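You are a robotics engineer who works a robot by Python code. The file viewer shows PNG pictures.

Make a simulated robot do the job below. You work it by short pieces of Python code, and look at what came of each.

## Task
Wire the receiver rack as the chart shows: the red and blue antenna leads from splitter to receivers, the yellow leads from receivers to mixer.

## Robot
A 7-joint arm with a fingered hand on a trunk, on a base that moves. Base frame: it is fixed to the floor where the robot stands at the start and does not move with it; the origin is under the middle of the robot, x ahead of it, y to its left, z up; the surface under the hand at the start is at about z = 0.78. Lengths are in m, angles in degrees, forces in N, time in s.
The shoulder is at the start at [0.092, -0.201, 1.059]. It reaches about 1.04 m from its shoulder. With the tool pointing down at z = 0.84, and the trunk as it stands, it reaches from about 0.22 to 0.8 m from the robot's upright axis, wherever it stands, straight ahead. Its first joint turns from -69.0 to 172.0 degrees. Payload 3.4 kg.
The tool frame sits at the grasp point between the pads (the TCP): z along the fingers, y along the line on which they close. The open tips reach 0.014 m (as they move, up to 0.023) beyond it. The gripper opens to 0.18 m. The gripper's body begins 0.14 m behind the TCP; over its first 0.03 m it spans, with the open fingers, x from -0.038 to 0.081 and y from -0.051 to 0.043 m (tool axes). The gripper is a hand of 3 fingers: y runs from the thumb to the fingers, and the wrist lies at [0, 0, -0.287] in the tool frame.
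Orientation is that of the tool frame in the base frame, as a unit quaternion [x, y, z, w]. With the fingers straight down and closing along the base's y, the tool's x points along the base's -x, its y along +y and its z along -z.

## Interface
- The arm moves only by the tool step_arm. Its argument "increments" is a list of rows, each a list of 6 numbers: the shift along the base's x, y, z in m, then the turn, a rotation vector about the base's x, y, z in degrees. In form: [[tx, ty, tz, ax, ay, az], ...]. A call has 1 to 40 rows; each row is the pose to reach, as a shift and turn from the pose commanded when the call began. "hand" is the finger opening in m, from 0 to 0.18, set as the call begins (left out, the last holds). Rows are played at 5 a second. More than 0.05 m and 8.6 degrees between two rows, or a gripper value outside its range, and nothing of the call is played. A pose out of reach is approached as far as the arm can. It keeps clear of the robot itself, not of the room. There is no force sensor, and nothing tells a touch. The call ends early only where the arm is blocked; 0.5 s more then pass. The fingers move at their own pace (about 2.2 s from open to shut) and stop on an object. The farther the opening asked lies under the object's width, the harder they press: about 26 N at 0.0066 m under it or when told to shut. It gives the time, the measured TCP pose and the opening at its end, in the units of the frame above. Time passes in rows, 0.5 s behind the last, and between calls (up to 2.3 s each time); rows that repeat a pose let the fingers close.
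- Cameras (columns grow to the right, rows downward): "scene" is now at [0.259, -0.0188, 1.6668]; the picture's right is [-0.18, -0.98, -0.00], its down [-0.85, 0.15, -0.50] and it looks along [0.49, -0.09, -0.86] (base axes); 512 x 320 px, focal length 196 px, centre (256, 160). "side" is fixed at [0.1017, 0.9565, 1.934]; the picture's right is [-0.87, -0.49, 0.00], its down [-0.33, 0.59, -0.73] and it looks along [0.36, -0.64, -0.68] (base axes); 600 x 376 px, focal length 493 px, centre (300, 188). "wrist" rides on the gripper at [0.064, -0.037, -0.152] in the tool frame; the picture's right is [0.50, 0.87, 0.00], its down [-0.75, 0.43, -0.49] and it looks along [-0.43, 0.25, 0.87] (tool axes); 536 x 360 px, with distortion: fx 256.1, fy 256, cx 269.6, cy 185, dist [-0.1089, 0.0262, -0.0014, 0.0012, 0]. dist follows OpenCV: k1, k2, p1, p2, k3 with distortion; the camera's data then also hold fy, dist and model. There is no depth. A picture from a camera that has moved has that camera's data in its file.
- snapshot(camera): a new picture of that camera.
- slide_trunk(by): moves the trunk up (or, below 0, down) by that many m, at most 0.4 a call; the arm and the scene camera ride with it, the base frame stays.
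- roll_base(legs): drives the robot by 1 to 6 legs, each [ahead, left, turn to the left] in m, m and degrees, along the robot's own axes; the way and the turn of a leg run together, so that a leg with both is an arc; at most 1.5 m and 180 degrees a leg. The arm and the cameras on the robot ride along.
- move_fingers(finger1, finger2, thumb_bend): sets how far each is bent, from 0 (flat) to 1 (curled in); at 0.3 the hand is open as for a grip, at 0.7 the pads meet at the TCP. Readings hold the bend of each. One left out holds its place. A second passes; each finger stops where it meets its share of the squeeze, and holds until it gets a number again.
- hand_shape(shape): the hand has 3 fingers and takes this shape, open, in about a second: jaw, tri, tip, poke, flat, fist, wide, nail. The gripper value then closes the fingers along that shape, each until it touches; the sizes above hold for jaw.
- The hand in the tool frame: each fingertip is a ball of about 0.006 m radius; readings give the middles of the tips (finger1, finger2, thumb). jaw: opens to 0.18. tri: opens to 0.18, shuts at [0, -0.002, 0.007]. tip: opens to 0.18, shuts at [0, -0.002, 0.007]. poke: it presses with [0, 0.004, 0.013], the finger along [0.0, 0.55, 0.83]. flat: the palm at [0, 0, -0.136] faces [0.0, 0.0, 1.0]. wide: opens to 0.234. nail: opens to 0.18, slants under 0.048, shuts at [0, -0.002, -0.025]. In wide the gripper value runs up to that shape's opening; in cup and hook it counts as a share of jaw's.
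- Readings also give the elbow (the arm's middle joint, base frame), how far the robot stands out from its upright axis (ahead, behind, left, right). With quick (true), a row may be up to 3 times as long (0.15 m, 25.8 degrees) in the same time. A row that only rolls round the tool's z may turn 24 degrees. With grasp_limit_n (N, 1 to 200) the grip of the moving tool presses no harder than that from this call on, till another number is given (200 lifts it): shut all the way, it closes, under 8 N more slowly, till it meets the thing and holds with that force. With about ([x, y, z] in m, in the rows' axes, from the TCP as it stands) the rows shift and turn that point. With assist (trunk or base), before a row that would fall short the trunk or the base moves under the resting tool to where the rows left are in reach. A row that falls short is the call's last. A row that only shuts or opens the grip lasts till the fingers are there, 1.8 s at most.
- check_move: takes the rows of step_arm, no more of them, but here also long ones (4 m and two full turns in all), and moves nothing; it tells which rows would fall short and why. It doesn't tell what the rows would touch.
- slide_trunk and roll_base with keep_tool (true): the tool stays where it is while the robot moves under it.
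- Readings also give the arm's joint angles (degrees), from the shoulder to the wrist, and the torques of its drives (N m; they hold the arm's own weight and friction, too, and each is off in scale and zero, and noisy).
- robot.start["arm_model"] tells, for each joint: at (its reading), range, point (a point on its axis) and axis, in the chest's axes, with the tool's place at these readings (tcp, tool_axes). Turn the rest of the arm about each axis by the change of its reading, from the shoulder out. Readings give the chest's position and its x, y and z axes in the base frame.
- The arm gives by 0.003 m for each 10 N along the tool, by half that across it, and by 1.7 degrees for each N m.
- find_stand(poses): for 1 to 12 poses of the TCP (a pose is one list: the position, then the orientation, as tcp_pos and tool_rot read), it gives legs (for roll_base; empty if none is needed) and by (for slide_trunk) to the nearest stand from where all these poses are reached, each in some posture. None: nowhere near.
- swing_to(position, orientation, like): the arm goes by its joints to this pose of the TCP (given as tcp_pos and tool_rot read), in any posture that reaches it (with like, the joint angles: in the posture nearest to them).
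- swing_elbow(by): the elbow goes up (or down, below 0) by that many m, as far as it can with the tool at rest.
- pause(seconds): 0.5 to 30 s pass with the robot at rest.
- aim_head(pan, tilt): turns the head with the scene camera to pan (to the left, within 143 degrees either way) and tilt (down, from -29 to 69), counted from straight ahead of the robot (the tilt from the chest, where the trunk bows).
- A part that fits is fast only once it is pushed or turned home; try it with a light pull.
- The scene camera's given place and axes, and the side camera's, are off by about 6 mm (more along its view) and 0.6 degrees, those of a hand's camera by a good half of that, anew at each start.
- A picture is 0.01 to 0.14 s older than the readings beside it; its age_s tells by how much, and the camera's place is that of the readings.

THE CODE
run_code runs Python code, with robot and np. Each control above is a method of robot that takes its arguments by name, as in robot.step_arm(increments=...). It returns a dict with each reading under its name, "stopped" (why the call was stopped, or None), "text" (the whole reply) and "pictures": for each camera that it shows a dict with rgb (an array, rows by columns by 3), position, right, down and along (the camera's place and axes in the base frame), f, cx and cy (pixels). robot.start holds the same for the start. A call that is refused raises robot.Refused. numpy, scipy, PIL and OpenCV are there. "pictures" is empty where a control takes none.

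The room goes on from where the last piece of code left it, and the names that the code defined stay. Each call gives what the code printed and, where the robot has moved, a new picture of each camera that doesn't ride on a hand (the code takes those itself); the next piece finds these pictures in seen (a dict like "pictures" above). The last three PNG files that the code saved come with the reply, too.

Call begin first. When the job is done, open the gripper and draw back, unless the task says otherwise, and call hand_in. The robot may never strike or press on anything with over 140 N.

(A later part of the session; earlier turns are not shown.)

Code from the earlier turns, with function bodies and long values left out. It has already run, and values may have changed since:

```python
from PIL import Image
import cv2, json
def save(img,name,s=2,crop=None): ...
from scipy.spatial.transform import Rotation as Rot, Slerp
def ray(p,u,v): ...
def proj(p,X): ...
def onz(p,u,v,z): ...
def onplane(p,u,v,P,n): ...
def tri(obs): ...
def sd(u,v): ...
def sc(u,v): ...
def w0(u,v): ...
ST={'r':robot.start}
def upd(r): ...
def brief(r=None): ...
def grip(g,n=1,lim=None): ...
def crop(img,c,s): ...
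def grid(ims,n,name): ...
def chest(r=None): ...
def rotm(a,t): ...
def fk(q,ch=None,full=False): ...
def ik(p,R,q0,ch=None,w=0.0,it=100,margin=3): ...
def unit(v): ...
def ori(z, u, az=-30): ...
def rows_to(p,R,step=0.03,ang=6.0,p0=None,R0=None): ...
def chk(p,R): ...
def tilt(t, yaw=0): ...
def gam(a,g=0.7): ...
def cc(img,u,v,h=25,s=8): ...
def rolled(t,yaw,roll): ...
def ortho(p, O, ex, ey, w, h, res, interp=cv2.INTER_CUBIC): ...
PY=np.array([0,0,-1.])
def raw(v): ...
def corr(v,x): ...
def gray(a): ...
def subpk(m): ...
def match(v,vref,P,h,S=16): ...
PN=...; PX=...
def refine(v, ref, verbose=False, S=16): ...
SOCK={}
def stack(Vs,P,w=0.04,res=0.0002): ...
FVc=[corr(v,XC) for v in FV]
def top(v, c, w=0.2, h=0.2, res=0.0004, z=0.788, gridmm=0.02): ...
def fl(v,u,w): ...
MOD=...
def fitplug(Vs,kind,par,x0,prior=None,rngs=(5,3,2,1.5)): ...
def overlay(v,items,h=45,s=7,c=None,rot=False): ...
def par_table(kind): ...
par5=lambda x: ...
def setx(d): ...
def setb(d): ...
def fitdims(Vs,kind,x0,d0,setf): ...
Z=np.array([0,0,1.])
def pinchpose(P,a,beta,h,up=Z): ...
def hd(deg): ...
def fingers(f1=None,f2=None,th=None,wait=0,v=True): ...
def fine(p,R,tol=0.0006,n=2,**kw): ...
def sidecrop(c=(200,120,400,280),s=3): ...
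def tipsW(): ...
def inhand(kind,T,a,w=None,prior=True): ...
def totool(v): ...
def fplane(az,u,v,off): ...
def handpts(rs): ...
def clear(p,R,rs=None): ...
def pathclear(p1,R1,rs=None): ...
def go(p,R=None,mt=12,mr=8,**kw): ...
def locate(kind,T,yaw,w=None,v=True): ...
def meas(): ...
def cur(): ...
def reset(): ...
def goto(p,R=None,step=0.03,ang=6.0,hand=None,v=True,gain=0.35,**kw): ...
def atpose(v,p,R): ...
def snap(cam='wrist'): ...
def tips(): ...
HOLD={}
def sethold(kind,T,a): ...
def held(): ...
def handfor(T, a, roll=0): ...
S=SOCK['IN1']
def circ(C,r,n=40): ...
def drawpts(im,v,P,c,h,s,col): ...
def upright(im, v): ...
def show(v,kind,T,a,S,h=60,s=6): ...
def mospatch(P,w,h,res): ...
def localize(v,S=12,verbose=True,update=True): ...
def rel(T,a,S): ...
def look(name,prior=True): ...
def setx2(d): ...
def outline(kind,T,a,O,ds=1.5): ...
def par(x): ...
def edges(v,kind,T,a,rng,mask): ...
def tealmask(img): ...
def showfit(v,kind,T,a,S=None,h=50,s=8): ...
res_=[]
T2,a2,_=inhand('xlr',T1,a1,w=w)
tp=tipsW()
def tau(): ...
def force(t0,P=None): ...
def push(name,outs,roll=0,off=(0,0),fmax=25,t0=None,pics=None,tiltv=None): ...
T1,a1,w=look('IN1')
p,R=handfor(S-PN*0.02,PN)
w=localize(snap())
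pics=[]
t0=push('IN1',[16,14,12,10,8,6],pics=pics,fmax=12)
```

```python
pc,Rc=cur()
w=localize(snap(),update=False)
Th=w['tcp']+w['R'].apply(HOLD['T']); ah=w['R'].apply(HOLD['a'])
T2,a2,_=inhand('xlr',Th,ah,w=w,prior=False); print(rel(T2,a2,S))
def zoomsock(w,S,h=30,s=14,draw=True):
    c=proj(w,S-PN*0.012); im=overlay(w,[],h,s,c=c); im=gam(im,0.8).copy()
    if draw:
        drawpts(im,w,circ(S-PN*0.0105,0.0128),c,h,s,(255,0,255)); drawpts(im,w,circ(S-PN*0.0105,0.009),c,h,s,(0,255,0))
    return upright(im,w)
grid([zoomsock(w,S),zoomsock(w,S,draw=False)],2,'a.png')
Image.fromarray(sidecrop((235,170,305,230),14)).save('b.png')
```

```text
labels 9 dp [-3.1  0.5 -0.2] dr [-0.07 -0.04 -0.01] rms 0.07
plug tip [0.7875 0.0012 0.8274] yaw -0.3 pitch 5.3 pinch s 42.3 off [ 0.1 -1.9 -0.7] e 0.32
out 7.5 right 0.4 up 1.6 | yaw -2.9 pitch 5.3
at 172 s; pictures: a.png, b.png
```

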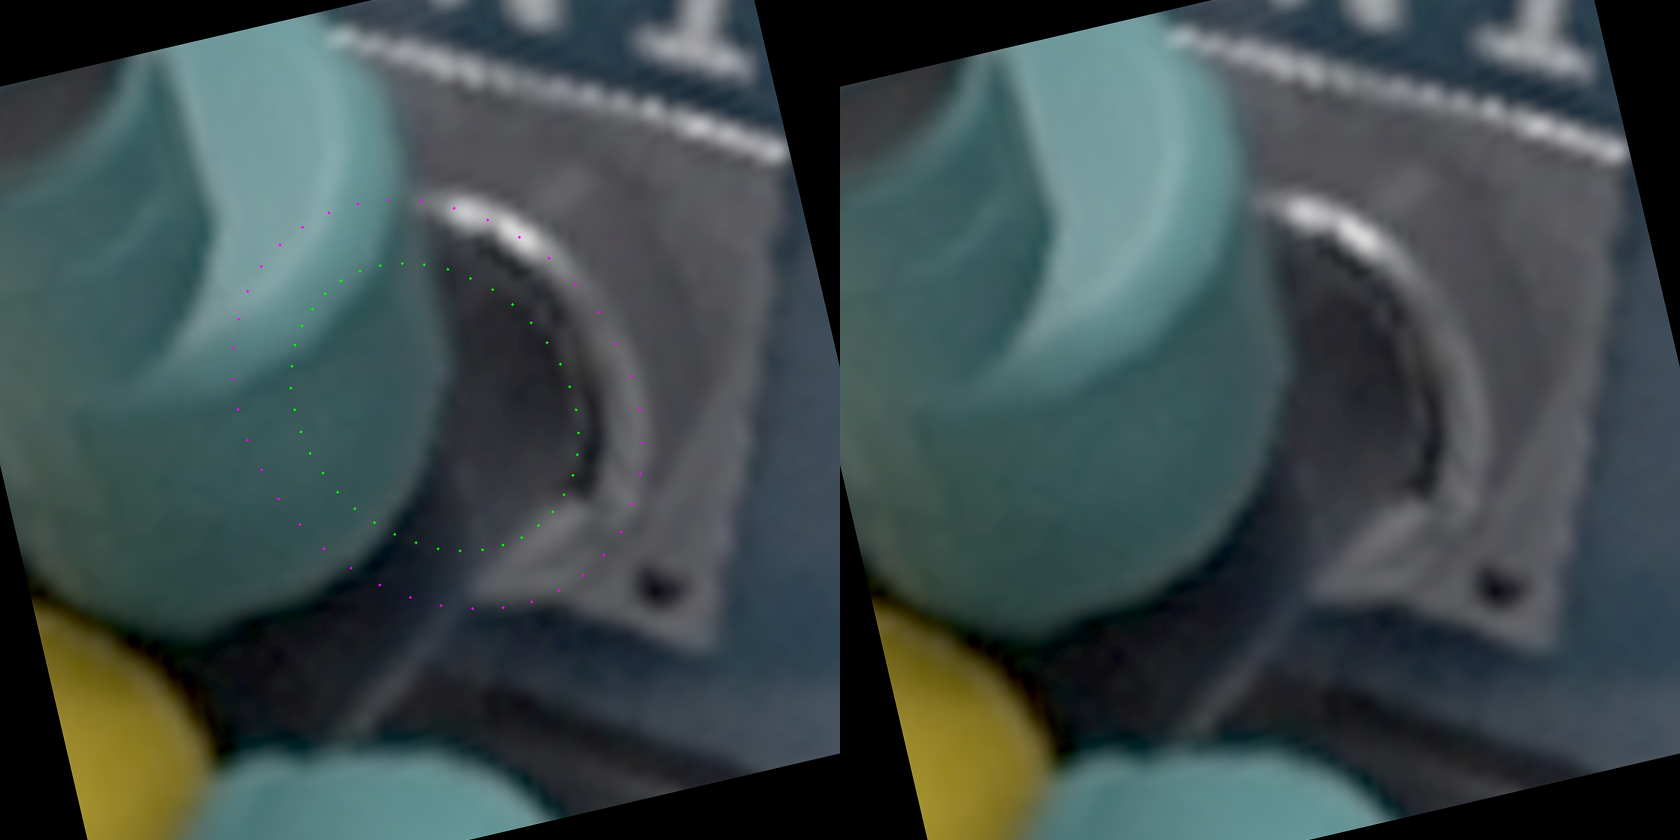

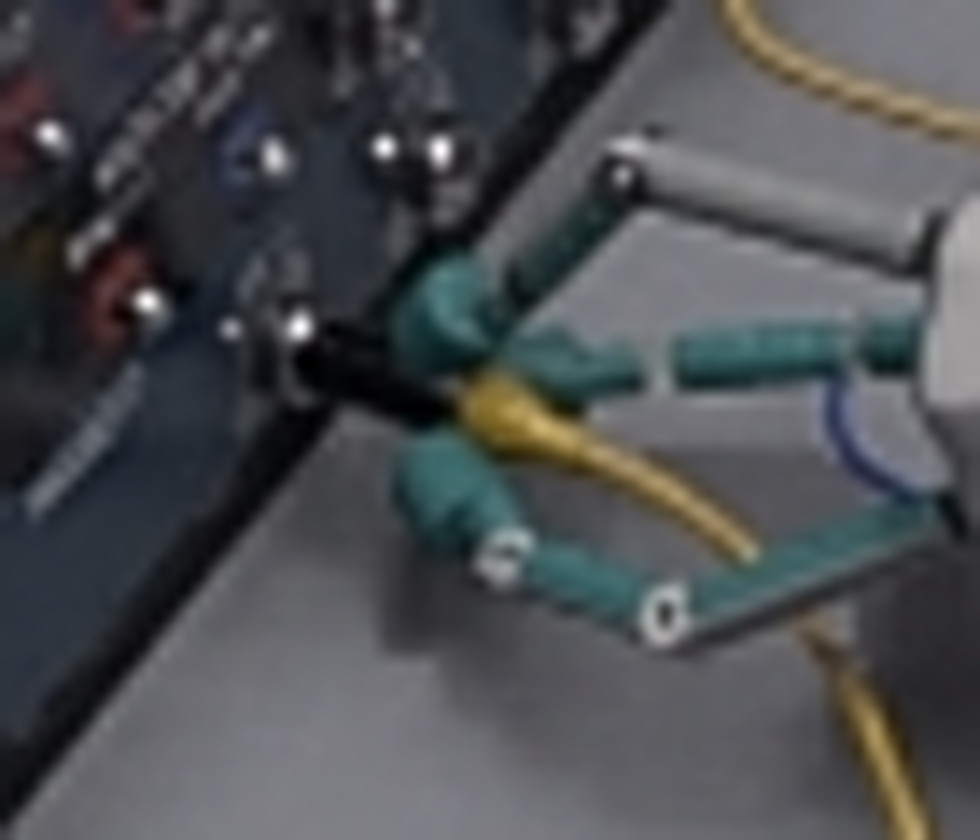

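```python
pics=[]
push('IN1',[4,2,0],t0=t0,pics=pics,fmax=15)
w=localize(snap(),update=False)
grid([zoomsock(w,S,40,10),zoomsock(w,S,40,10,draw=False)],2,'a.png')
```

```text
out 4 F(in,right,up) [11.5 -1.8 -2. ] lag [ 4.8 -1.2  1.6] [[9.6, 7.0, 5.2], [-13.2, 9.7, 6.2], [0.0, -8.9, 4.7]] 
out 2 F(in,right,up) [12.5 -2.2 -1.8] lag [ 6.5 -1.1  2. ] [[10.1, 7.9, 5.1], [-13.2, 9.7, 6.2], [0.0, -8.9, 4.7]] 
out 0 F(in,right,up) [14.4 -1.7 -0.8] lag [7.1 0.6 1.9] [[9.8, 8.5, 4.4], [-13.0, 10.0, 6.5], [0.1, -7.7, 4.2]] 
labels 7 dp [-7.3  1.6 -1.8] dr [-0.06  0.13 -0.03] rms 0.09
at 174 s; pictures: scene, side, a.png
```

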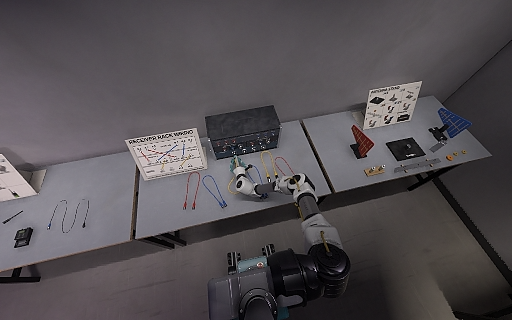

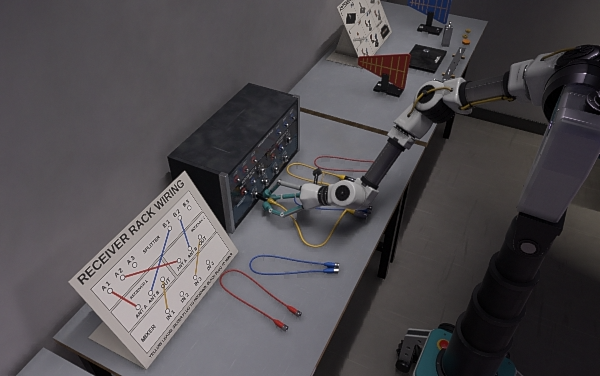

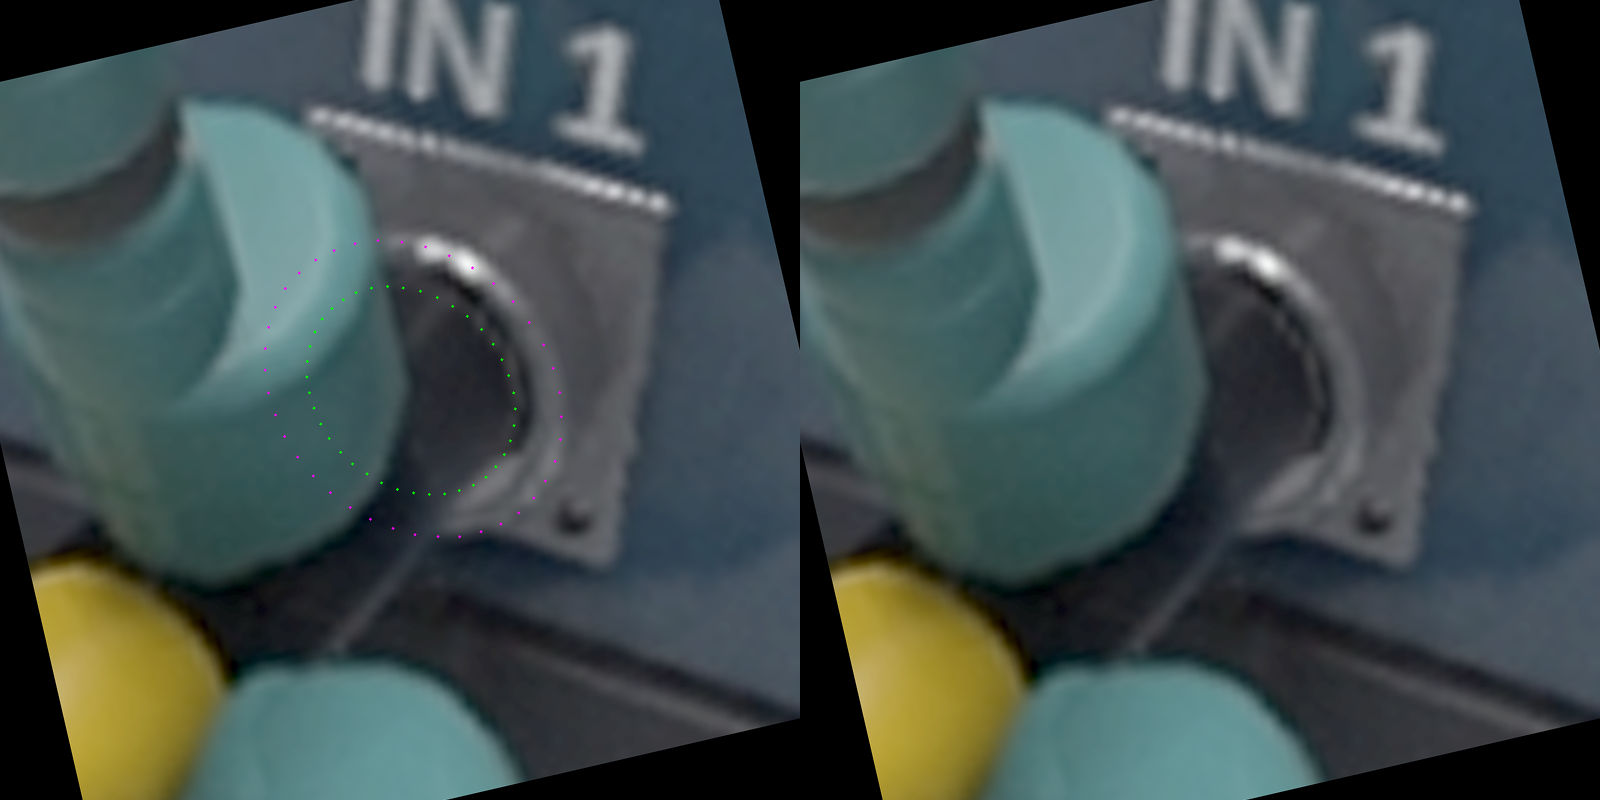

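```python
push('IN1',[4,6],t0=t0)
for ro in (-60,-45,-30,-15,0,15,30,45):
    p,R=handfor(S-PN*0.008,PN,ro); print(ro,clear(p,R),ik(p,R,ST['r']['joint angles'])[0].round(0))
```

```text
out 4 F(in,right,up) [ 8.6 -0.8 -0.7] lag [5.1 0.2 1. ] [[9.8, 8.5, 4.4], [-12.8, 8.7, 5.6], [0.1, -7.7, 4.2]] 
out 6 F(in,right,up) [ 5.4 -0.4 -0.6] lag [ 2.5 -1.2 -0.5] [[10.5, 8.4, 4.7], [-12.8, 8.7, 5.6], [0.3, -8.2, 4.0]] 
-60 {'table': (np.float64(5.3), 17), 'rack': (np.float64(33.9), 23), 'chart': np.float64(152.6)} [  55.   -8. -140.   40.    6.  -72. -100.]
-45 {'table': (np.float64(14.5), 17), 'rack': (np.float64(33.9), 23), 'chart': np.float64(168.7)} [  59.   -2. -134.   51.    1.  -70.  -88.]
-30 {'table': (np.float64(20.2), 13), 'rack': (np.float64(33.9), 23), 'chart': np.float64(176.2)} [  60.    4. -130.   58.   -4.  -66.  -76.]
-15 {'table': (np.float64(25.0), 13), 'rack': (np.float64(33.9), 23), 'chart': np.float64(174.6)} [  61.   10. -126.   62.  -11.  -60.  -62.]
0 {'table': (np.float64(30.4), 13), 'rack': (np.float64(33.9), 23), 'chart': np.float64(174.4)} [  60.   14. -123.   64.  -20.  -53.  -47.]
15 {'table': (np.float64(24.4), 2), 'rack': (np.float64(33.9), 23), 'chart': np.float64(176.0)} [  58.   18. -119.   62.  -31.  -46.  -28.]
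30 {'table': (np.float64(18.5), 3), 'rack': (np.float64(33.9), 23), 'chart': np.float64(177.9)} [  55.   20. -115.   58.  -47.  -40.   -5.]
45 {'table': (np.float64(7.9), 6), 'rack': (np.float64(33.9), 23), 'chart': np.float64(180.8)} [  53.   20. -112.   52.  -64.  -37.   23.]
at 176 s; pictures: scene, side
```

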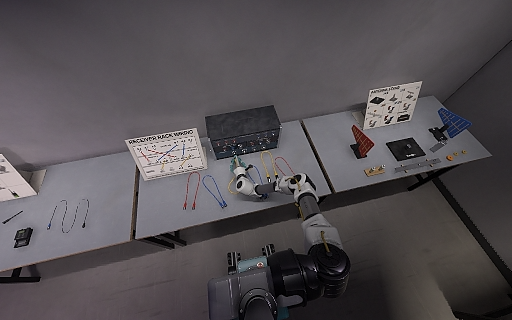

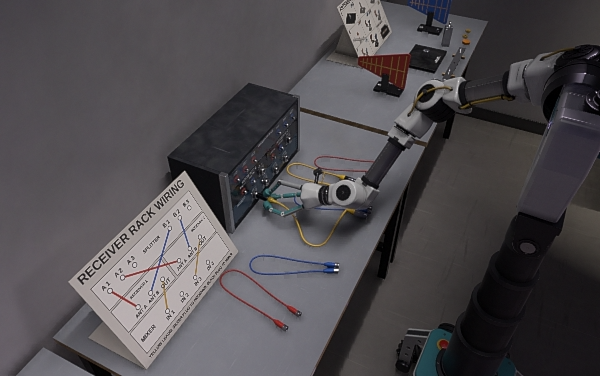

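```python
def rollscan(name,out,rolls,off=(0,0),pics=None,stop=None):
    S=SOCK[name]+PX*off[0]/1000+Z*off[1]/1000
    for ro in rolls:
        p,R=handfor(S-PN*out/1000,PN,ro); r=goto(p,R,step=0.004,ang=3,v=False,gain=0.0)
        w=localize(snap(),update=False,verbose=False,S=20)
        Tt=w['tcp']+w['R'].apply(HOLD['T']); d=Tt-SOCK[name]
        print('roll',ro,'nominal tip out/right/up',(np.array([-d@PN,d@PX,d[2]])*1000).round(1),'tau567',tau()[4:],tips(),r['stopped'] or '')
        if pics is not None: pics.append(w)
        if r['stopped'] or (stop is not None and -d@PN*1000<stop): break
    return ro
pics=[]
ro=rollscan('IN1',5.5,range(-5,-46,-5),pics=pics,stop=6.8)
grid([zoomsock(w,S,40,5,draw=False) for w in pics],3,'a.png')
```

```text
roll -5 nominal tip out/right/up [ 8.3 -0.7 -0.8] tau567 [-0.73 -0.78 -0.14] [[9.6, 8.9, 5.1], [-14.1, 8.8, 6.4], [0.4, -8.0, 3.4]] 
roll -10 nominal tip out/right/up [ 8.4 -0.5 -0.6] tau567 [-0.88 -0.71 -0.14] [[9.1, 9.2, 5.2], [-13.7, 7.5, 5.1], [-0.8, -8.6, 4.6]] 
roll -15 nominal tip out/right/up [ 8.6 -0.7 -0.2] tau567 [-1.02 -0.73 -0.13] [[8.1, 9.9, 5.4], [-15.1, 7.6, 4.4], [-0.8, -8.6, 4.6]] 
roll -20 nominal tip out/right/up [ 8.3 -1.3 -0.4] tau567 [-0.81 -0.9  -0.15] [[10.0, 10.8, 5.2], [-13.0, 7.6, 4.9], [-0.5, -8.2, 4.1]] 
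roll -25 nominal tip out/right/up [ 8.6 -1.6 -0.2] tau567 [-0.69 -0.68 -0.15] [[11.6, 9.1, 5.9], [-12.8, 6.9, 5.3], [-0.6, -8.6, 4.3]] 
roll -30 nominal tip out/right/up [ 5.7 -0.  -0.4] tau567 [-0.66 -0.64 -0.09] [[-3.4, -13.8, 0.2], [19.0, 2.7, -2.6], [0.3, 6.9, 0.7]]
at 183 s; pictures: scene, side, a.png
```

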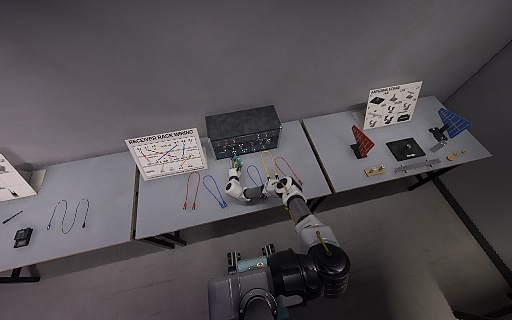

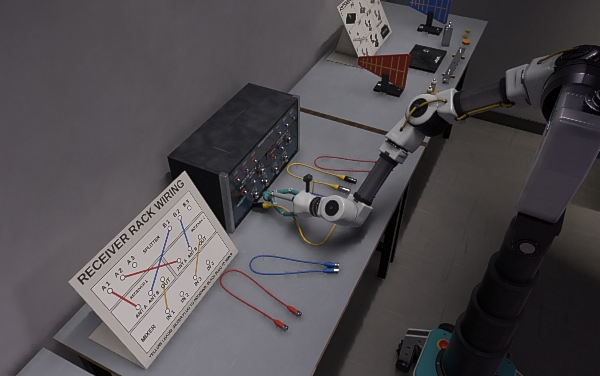

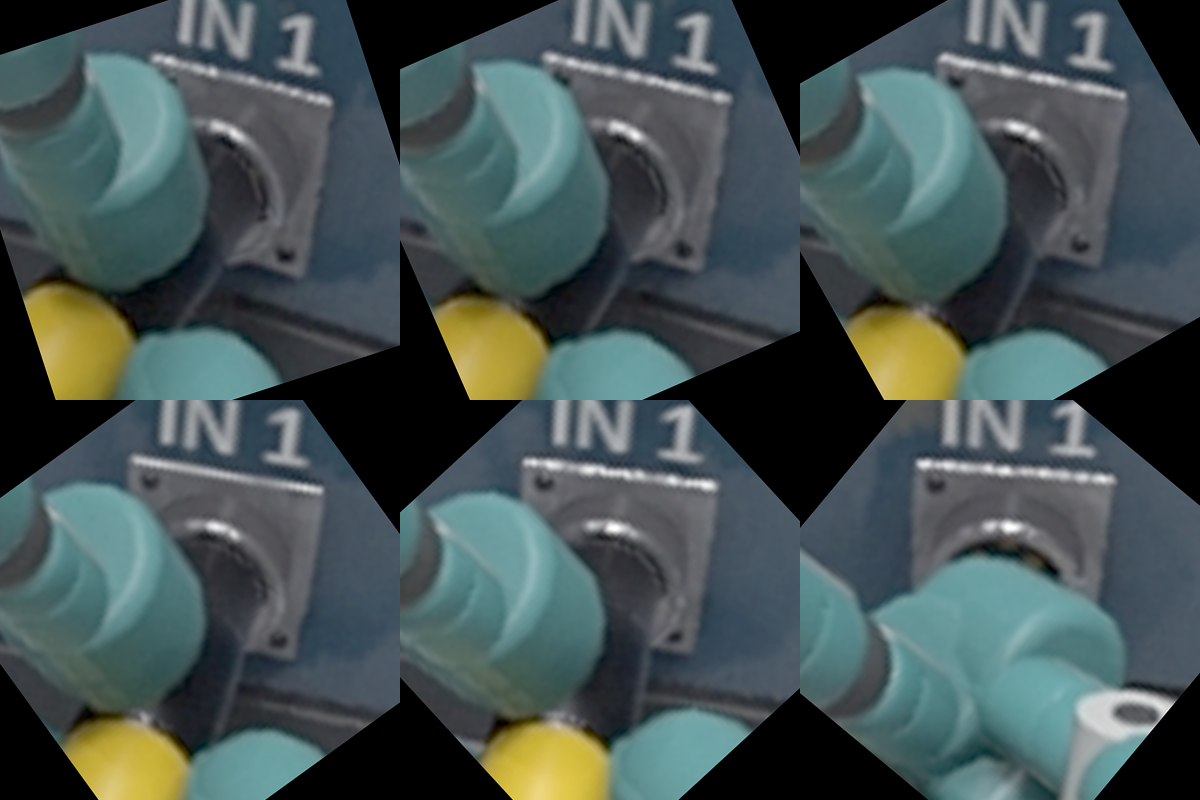

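```python
p,R=cur(); goto(p-PN*0.03+Z*0.03,R,step=0.01)
grip(0.06,3); print(tips())
go([0.66,-0.03,0.93],ori(tilt(70),[0,-1,0]),step=0.02)
w=snap()
grid([top(w,(0.65,-0.02),0.4,0.34,0.0005,gridmm=0.05),sidecrop((215,150,385,280),5)],2,'a.png')
```

```text
meas-goal mm [-0.8 -2.5  0.4] deg [-0.23  0.17 -0.16] q [60.7, 10.1, -123.6, 71.4, -7.9, -73.9, -81.7] 
[[31.7, 17.3, 7.0], [-29.4, 18.3, 6.9], [0.1, -37.4, 6.8]]
meas-goal mm [-0.2  0.3 -0.7] deg [-0.11 -0.04 -0.17] q [63.6, 23.8, -84.8, 93.8, 46.1, -79.6, -77.6]
at 192 s; pictures: scene, side, a.png
```

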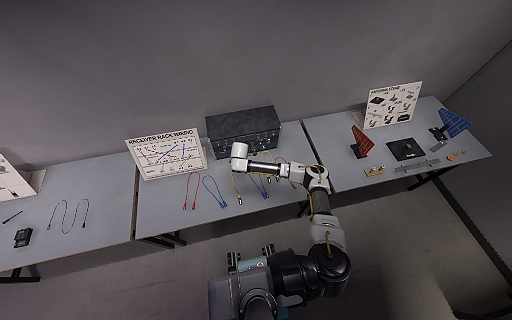

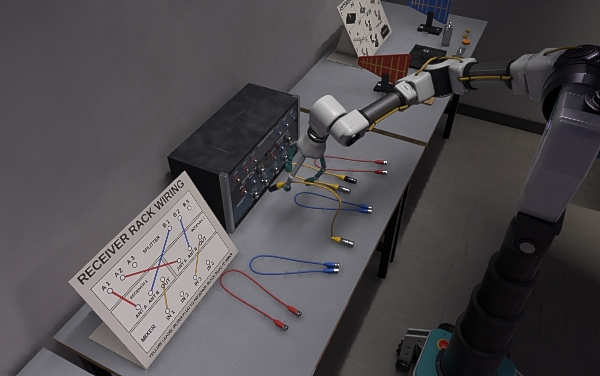

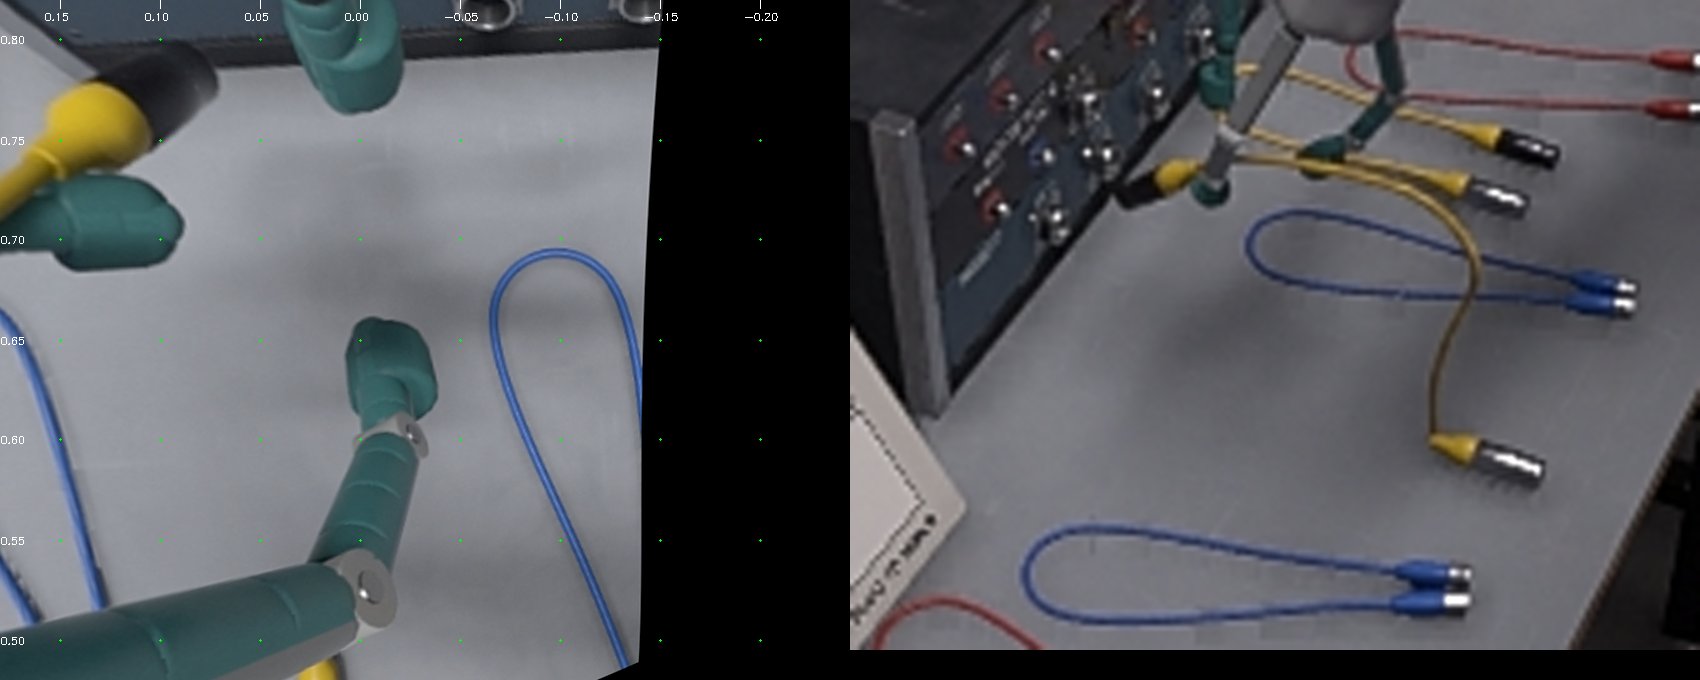

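```python
p,R=cur()
go([0.65,-0.03,0.86],R,step=0.012); s1=sidecrop((215,150,385,280),4)
go([0.65,-0.02,0.808],R,step=0.008,mt=2); s2=sidecrop((215,150,385,280),4)
w=snap()
grid([s1,s2,w['rgb']],2,'a.png')
```

```text
meas-goal mm [ 0.2 -0.5  0.1] deg [-0.27 -0.14 -0.14] q [59.2, 22.6, -88.7, 88.9, 41.4, -73.0, -76.3] 
meas-goal mm [ 0.  -0.2 -0.3] deg [-0.09 -0.17 -0.27] q [55.9, 19.2, -90.4, 81.5, 38.7, -67.9, -76.4]
at 198 s; pictures: scene, side, a.png
```

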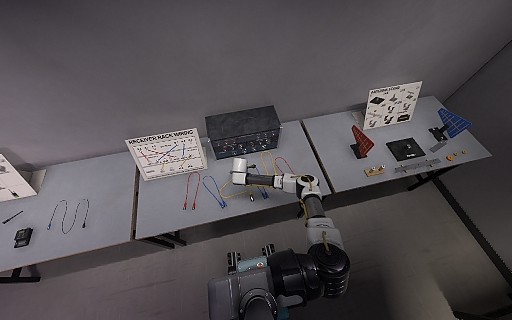

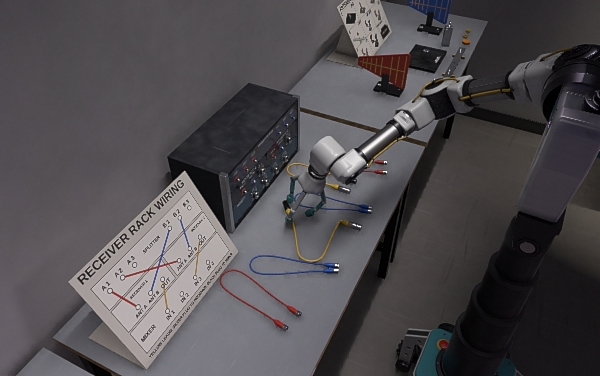

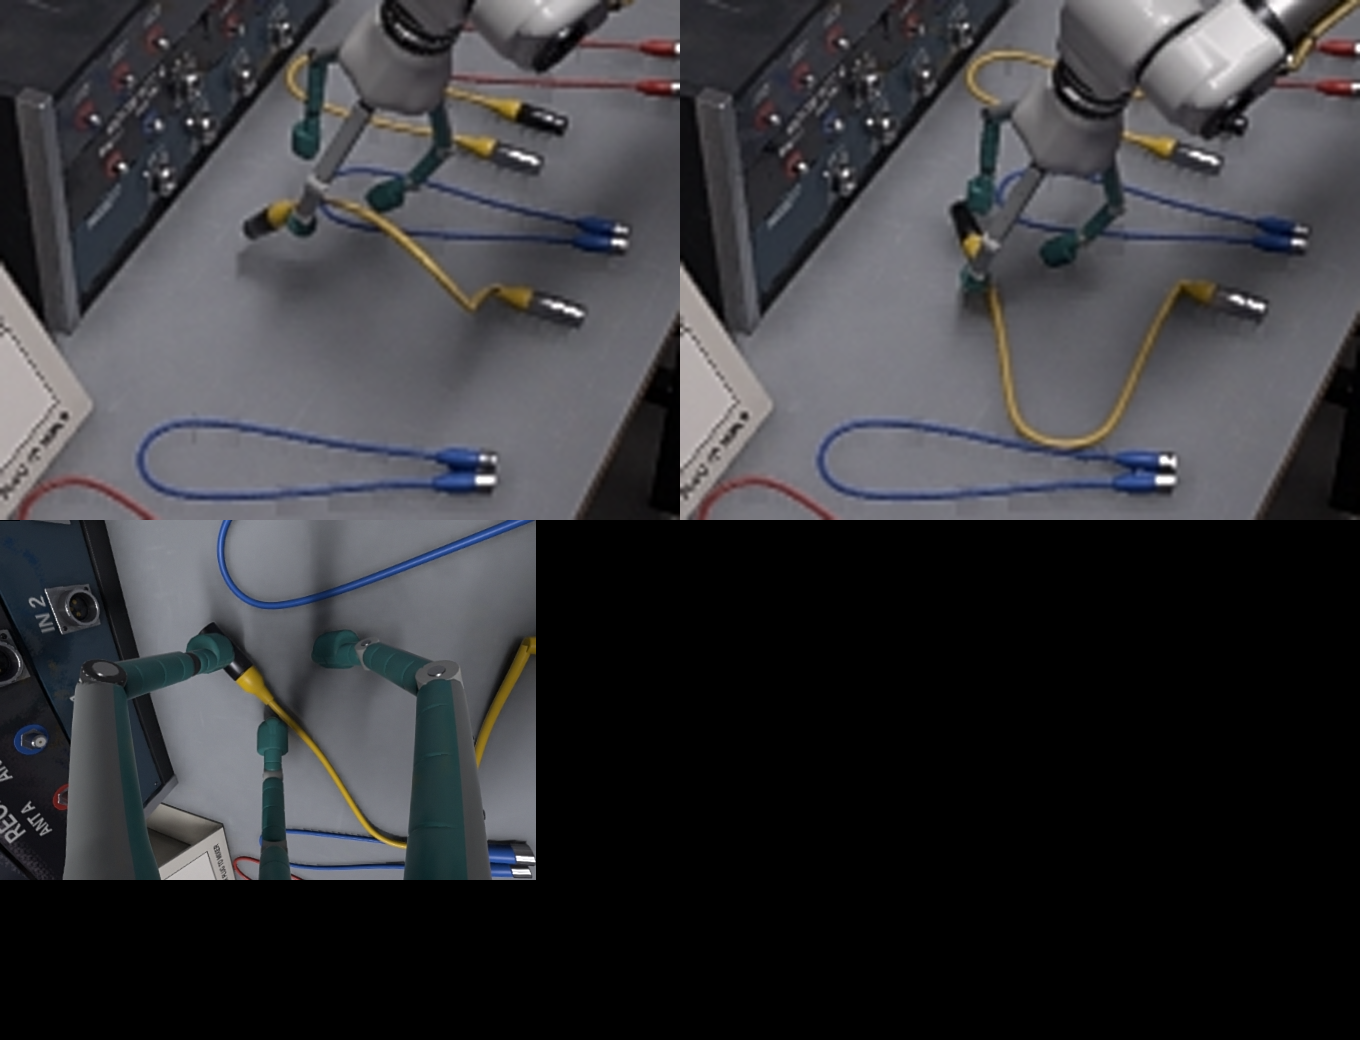

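```python
p,R=cur(); go(p+Z*0.06,R,step=0.012,mt=0)
w=snap(); Image.fromarray(top(w,(0.65,-0.0),0.2,0.2,0.0004,gridmm=0.02)).save('b.png')
go([0.68,-0.06,0.84],ori([0,0,-1],hd(-55)),step=0.02)
w=snap(); save(w['rgb'],'a.png',2)
```

```text
meas-goal mm [1.1 1.  0.1] deg [-0.04  0.03 -0.01] q [59.4, 21.7, -88.0, 89.1, 41.6, -74.4, -76.1] 
meas-goal mm [-0.6 -0.3  0.4] deg [0.15 0.33 0.11] q [67.2, 11.0, -88.7, 56.4, 72.7, -75.3, -137.9]
at 202 s; pictures: scene, side, b.png, a.png
```

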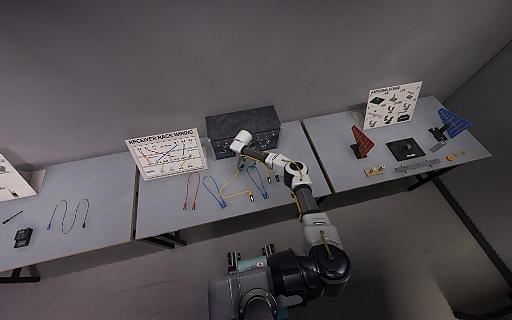

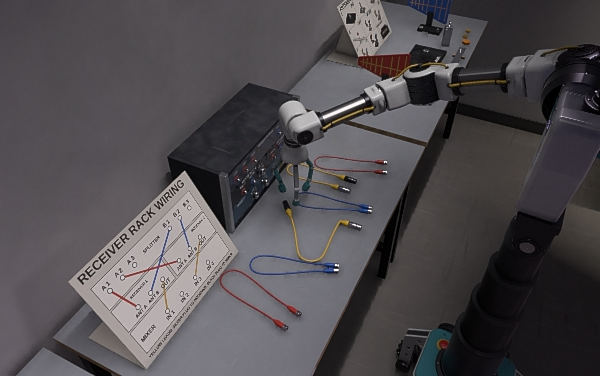

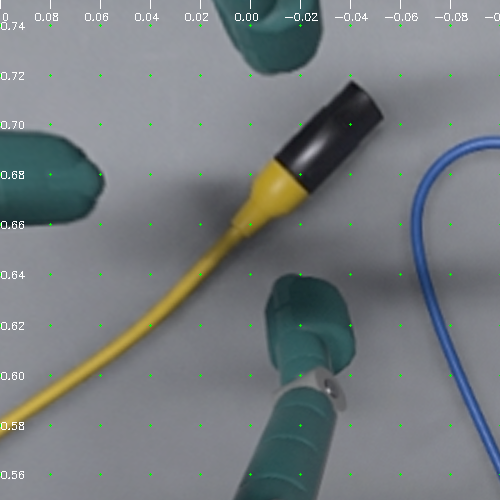

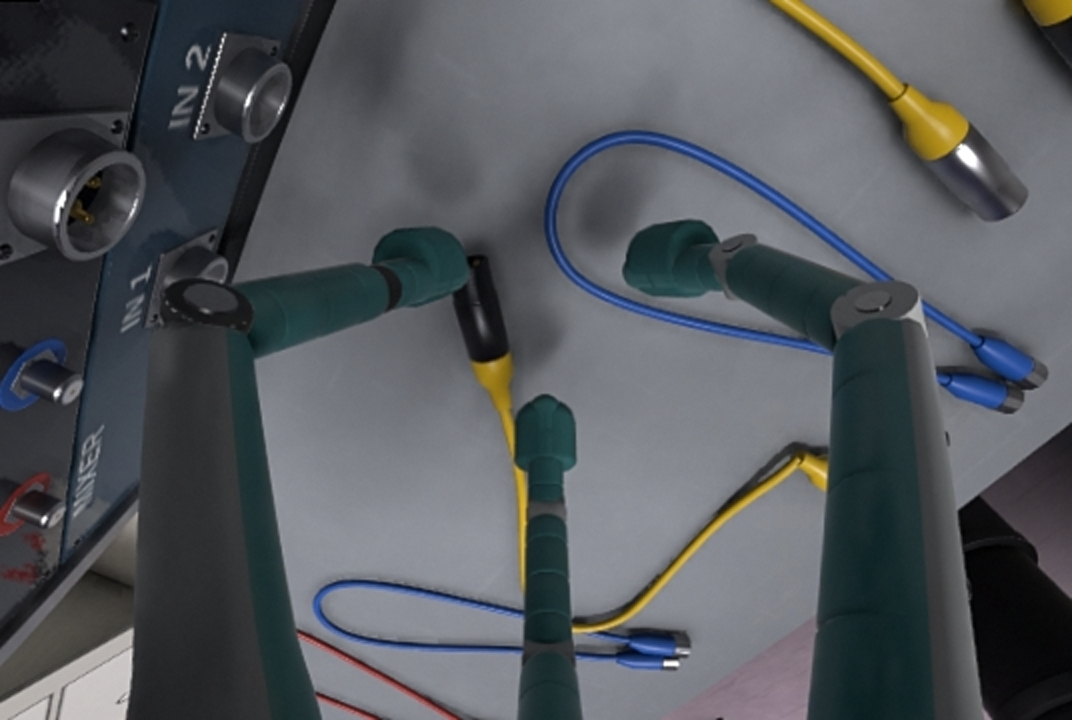

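```python
go([0.62,-0.1,0.95],ori([0,0,-1],hd(-90)),step=0.02)
r=upd(robot.slide_trunk(by=-0.09,keep_tool=True)); reset(); brief(); print(r['chest position'])
Rv=ori(tilt(55,100),hd(-80))
go([0.70,-0.07,0.87],Rv,step=0.02); go([0.705,-0.06,0.84],Rv,step=0.02)
w=snap(); T,a,w=locate('xlr',[0.71,-0.047],-41,w)
def face(w,T,a,res=0.00006,W=0.028):
    # the mouth as seen from behind the plug (mirrored front view): right = plug's right, up = up
    rt=unit(np.cross(a,Z)); up=np.cross(rt,a)
    im=gam(ortho(w,T,rt,-up,W,W,res),0.6).copy(); n=im.shape[0]
    cv2.circle(im,(n//2,n//2),int(0.009/res),(0,255,0),1); cv2.drawMarker(im,(n//2,n//2),(0,255,0),cv2.MARKER_CROSS,12)
    return im
grid([overlay(w,[('xlr',T,a)],45,6),face(w,T,a),face(FVc[2],np.array([0.5438,-0.2536,0.7901]),hd(182.2))],3,'a.png')
```

```text
meas-goal mm [ 0.5 -0.3 -1.2] deg [0.14 0.21 0.41] q [70.3, 28.3, -82.4, 89.1, 72.6, -87.7, -90.3] 
t 205.8 tcp [0.6199, -0.0997, 0.9511] rot [-0.503, 0.864, 0.002, -0.002] gap 0.0607 bend [0.57, 0.57, 0.56] stop None
  q [77.8, 29.9, -79.1, 94.0, 78.9, -94.9, -87.9] elbow [0.3664, -0.3653, 1.2168] tips [[0.0317, 0.0173, 0.007], [-0.0321, 0.0183, 0.0076], [0.0001, -0.0374, 0.0068]]
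[0.0099, -0.0051, 1.2891]
meas-goal mm [ 1.4 -0.4 -1.1] deg [ 0.07  0.26 -0.17] q [68.3, 21.2, -64.6, 52.6, 97.1, -80.4, -136.0] 
meas-goal mm [-0.1  0.  -0.2] deg [-0.01  0.4  -0.3 ] q [67.5, 17.1, -64.4, 45.3, 96.0, -79.1, -140.1] 
xlr tip [ 0.7081 -0.0465  0.7895] yaw -44.2 e 0.15
at 209 s; pictures: scene, side, a.png
```

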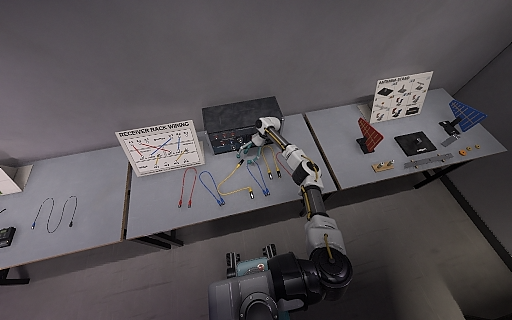

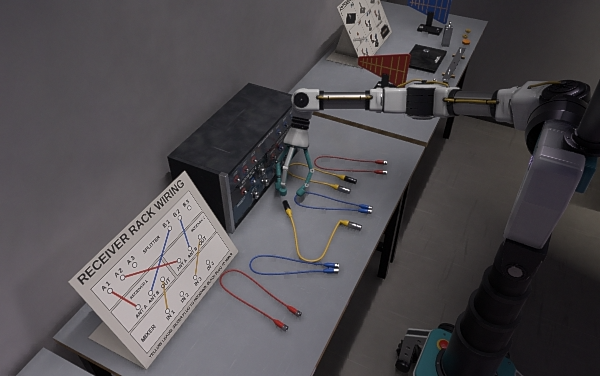

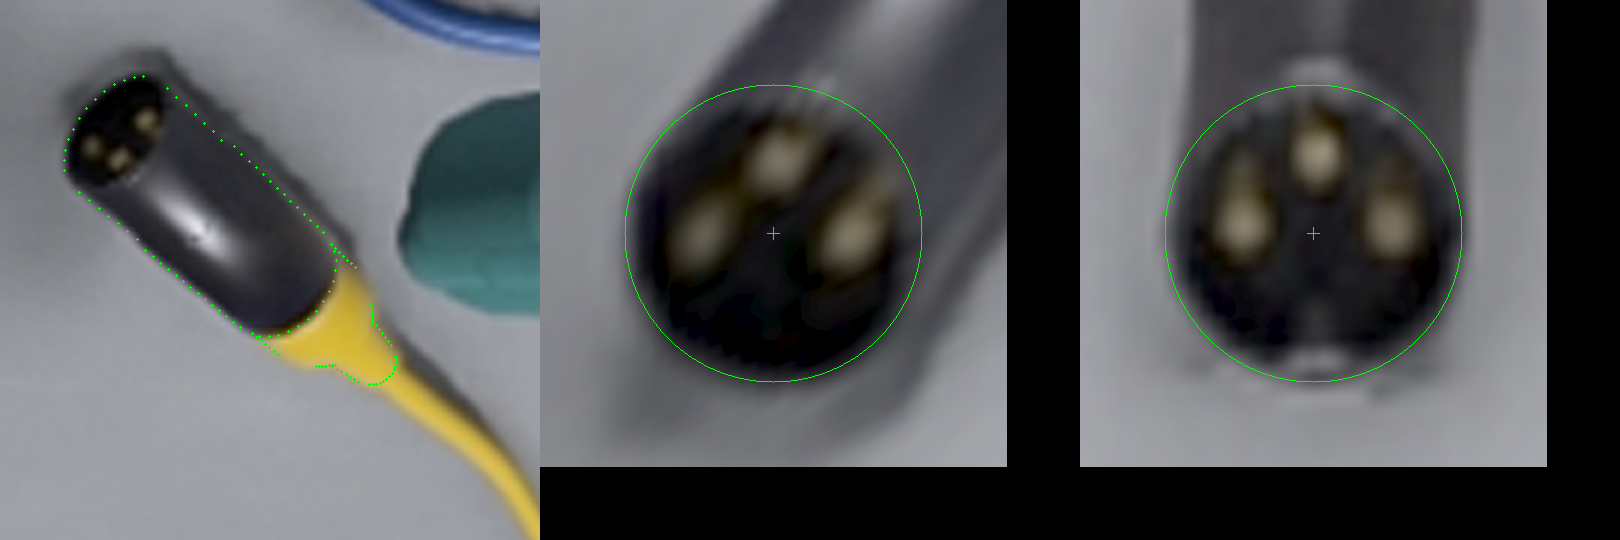

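```python
go([0.68,-0.05,0.87],ori([0,0,-1],hd(-90)),step=0.02)
grip(0.02,3)
CU=[]
for p,u in (([0.705,-0.02,0.85],-70),([0.705,0.03,0.835],-60)):
    go(p,ori([0,0,-1],hd(u)),step=0.02); CU.append(localize(snap(),update=False))
def sockview(w,n,d,W=0.034,res=0.00006,rings=()):
    im=gam(ortho(w,SOCK[n]-PN*d,PX,PY,W,W,res),0.7).copy(); c=im.shape[0]//2
    for r in rings:
        for t in np.linspace(0,2*np.pi,36,endpoint=False): cv2.circle(im,(int(c+r/1000/res*np.cos(t)),int(c+r/1000/res*np.sin(t))),1,(0,255,0),-1)
    return im
grid([upright(overlay(w,[],45,7,c=proj(w,SOCK[n]-PN*0.005)),w) for w,n in ((CU[0],'R1O'),(CU[1],'R1B'))]+[sockview(CU[0],'R1O',0.0105,rings=(9,10,13)),sockview(CU[1],'R1B',0.0105,rings=(4,5,7.5))],2,'a.png')
```

```text
meas-goal mm [ 0.5 -0.3 -0.3] deg [-0.18 -0.37 -0.35] q [75.0, 16.5, -83.3, 71.7, 74.1, -87.1, -94.9] 
meas-goal mm [-0.4 -0.5  0.1] deg [-0.01 -0.16  0.02] q [75.3, 8.1, -85.0, 57.6, 75.2, -83.8, -120.4] 
labels 10 dp [-0.3  1.1 -1.5] dr [-0.    0.07  0.04] rms 0.03
meas-goal mm [-0.1 -0.4 -0.5] deg [ 0.16 -0.   -0.16] q [74.8, -0.1, -85.9, 48.0, 75.1, -81.9, -131.3] 
code16:9: RuntimeWarning: overflow encountered in cast
  uv=proj(p,Xf).reshape(ny,nx,2).astype(np.float32)
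labels 6 dp [-0.   0.7 -1.6] dr [ 0.07  0.07 -0.11] rms 0.06
at 215 s; pictures: scene, side, a.png
```

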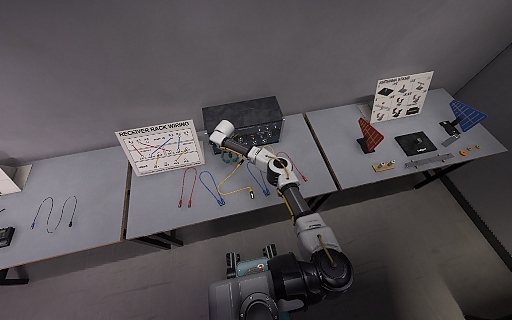

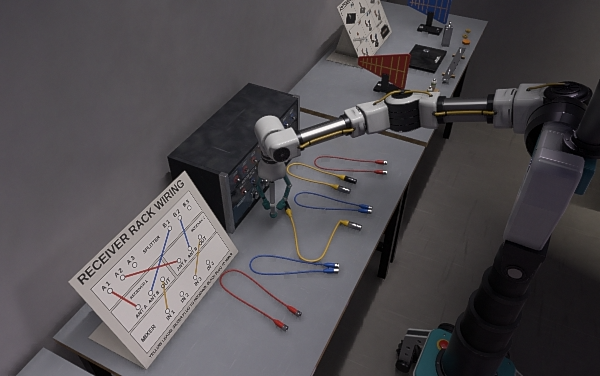

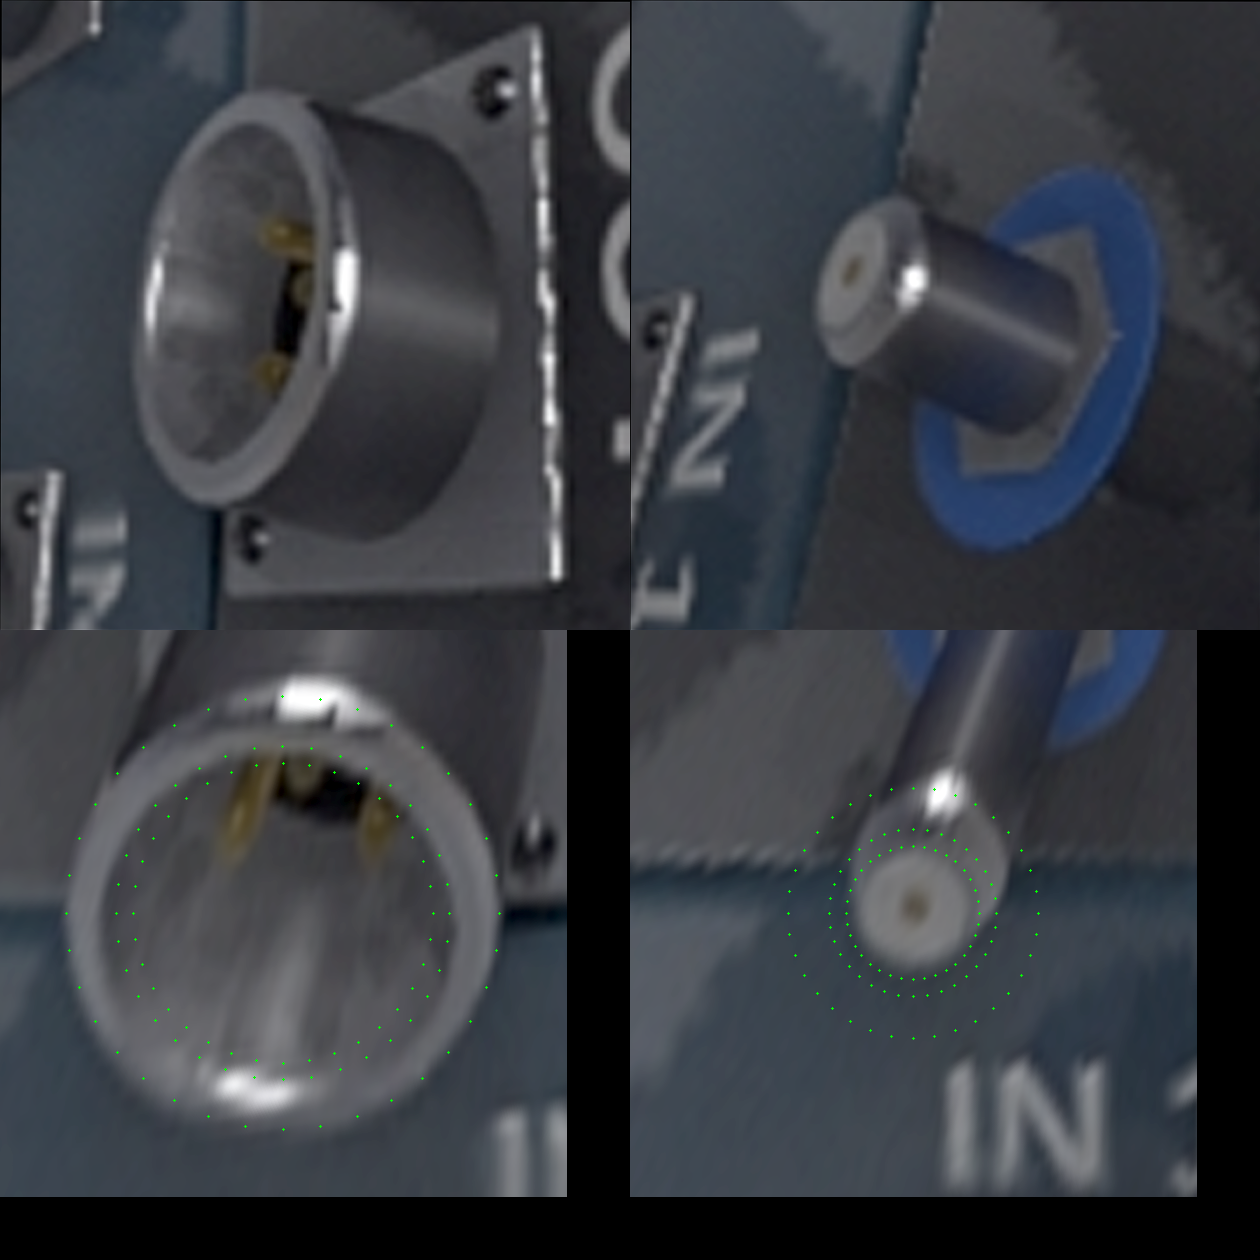

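```python
go([0.62,-0.03,0.93],ori(tilt(60),[1,0,0],-90),step=0.02)
r=upd(robot.roll_base(legs=[[0,0.12,0]],keep_tool=True)); reset(); brief(); print(r['robot x, y, heading'],r['chest position'])
fingers(0.615,0.615,0.6,wait=0.5)
p,R=pinchpose(T-a*0.044,a,35,0.0155)
print(ik(p,R,ST['r']['joint angles']))
go(p+Z*0.08-a*0.02,R); go(p+Z*0.03,R)
HV=snap(); T,a,w=locate('xlr',T,-44,HV)
grid([showfit(w,'xlr',T,a,None,55,7),sidecrop((240,130,380,270),5)],2,'a.png')
```

```text
meas-goal mm [-1.  -0.6 -0.5] deg [ 0.24  0.   -0.27] q [73.5, 31.4, -92.8, 115.4, 41.1, -83.9, -92.0] 
t 220.6 tcp [0.6187, -0.031, 0.9294] rot [-0.681, 0.685, -0.182, 0.184] gap 0.0209 bend [0.66, 0.66, 0.65] stop None
  q [73.7, 48.2, -92.8, 121.3, 42.0, -76.1, -99.7] elbow [0.2909, -0.3443, 1.2024] tips [[0.0139, 0.0077, 0.0071], [-0.0136, 0.007, 0.0075], [-0.0001, -0.0162, 0.0078]]
[0.0015, 0.1203, -0.1] [0.0093, 0.1151, 1.2868]
bend [0.61, 0.61, 0.6] tips mm [[22.9, 14.0, 7.3], [-23.9, 13.4, 5.5], [-0.7, -28.7, 7.1]] gap 0.0337 
(array([  57.4813,   15.7052, -100.1623,   79.448 ,   12.253 ,  -97.0689,  -55.8428]), np.float64(6.083481890713821e-07))
meas-goal mm [0.4 0.2 0.3] deg [-0.25  0.02  0.01] q [63.2, 17.8, -98.5, 92.1, 16.6, -107.6, -57.1] 
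meas-goal mm [-0.3  1.5 -1.7] deg [-0.2   0.15  0.22] q [60.5, 16.9, -100.7, 84.3, 14.6, -100.5, -56.0] 
xlr tip [ 0.708  -0.0484  0.7895] yaw -44.5 e 0.22
at 225 s; pictures: scene, side, a.png
```

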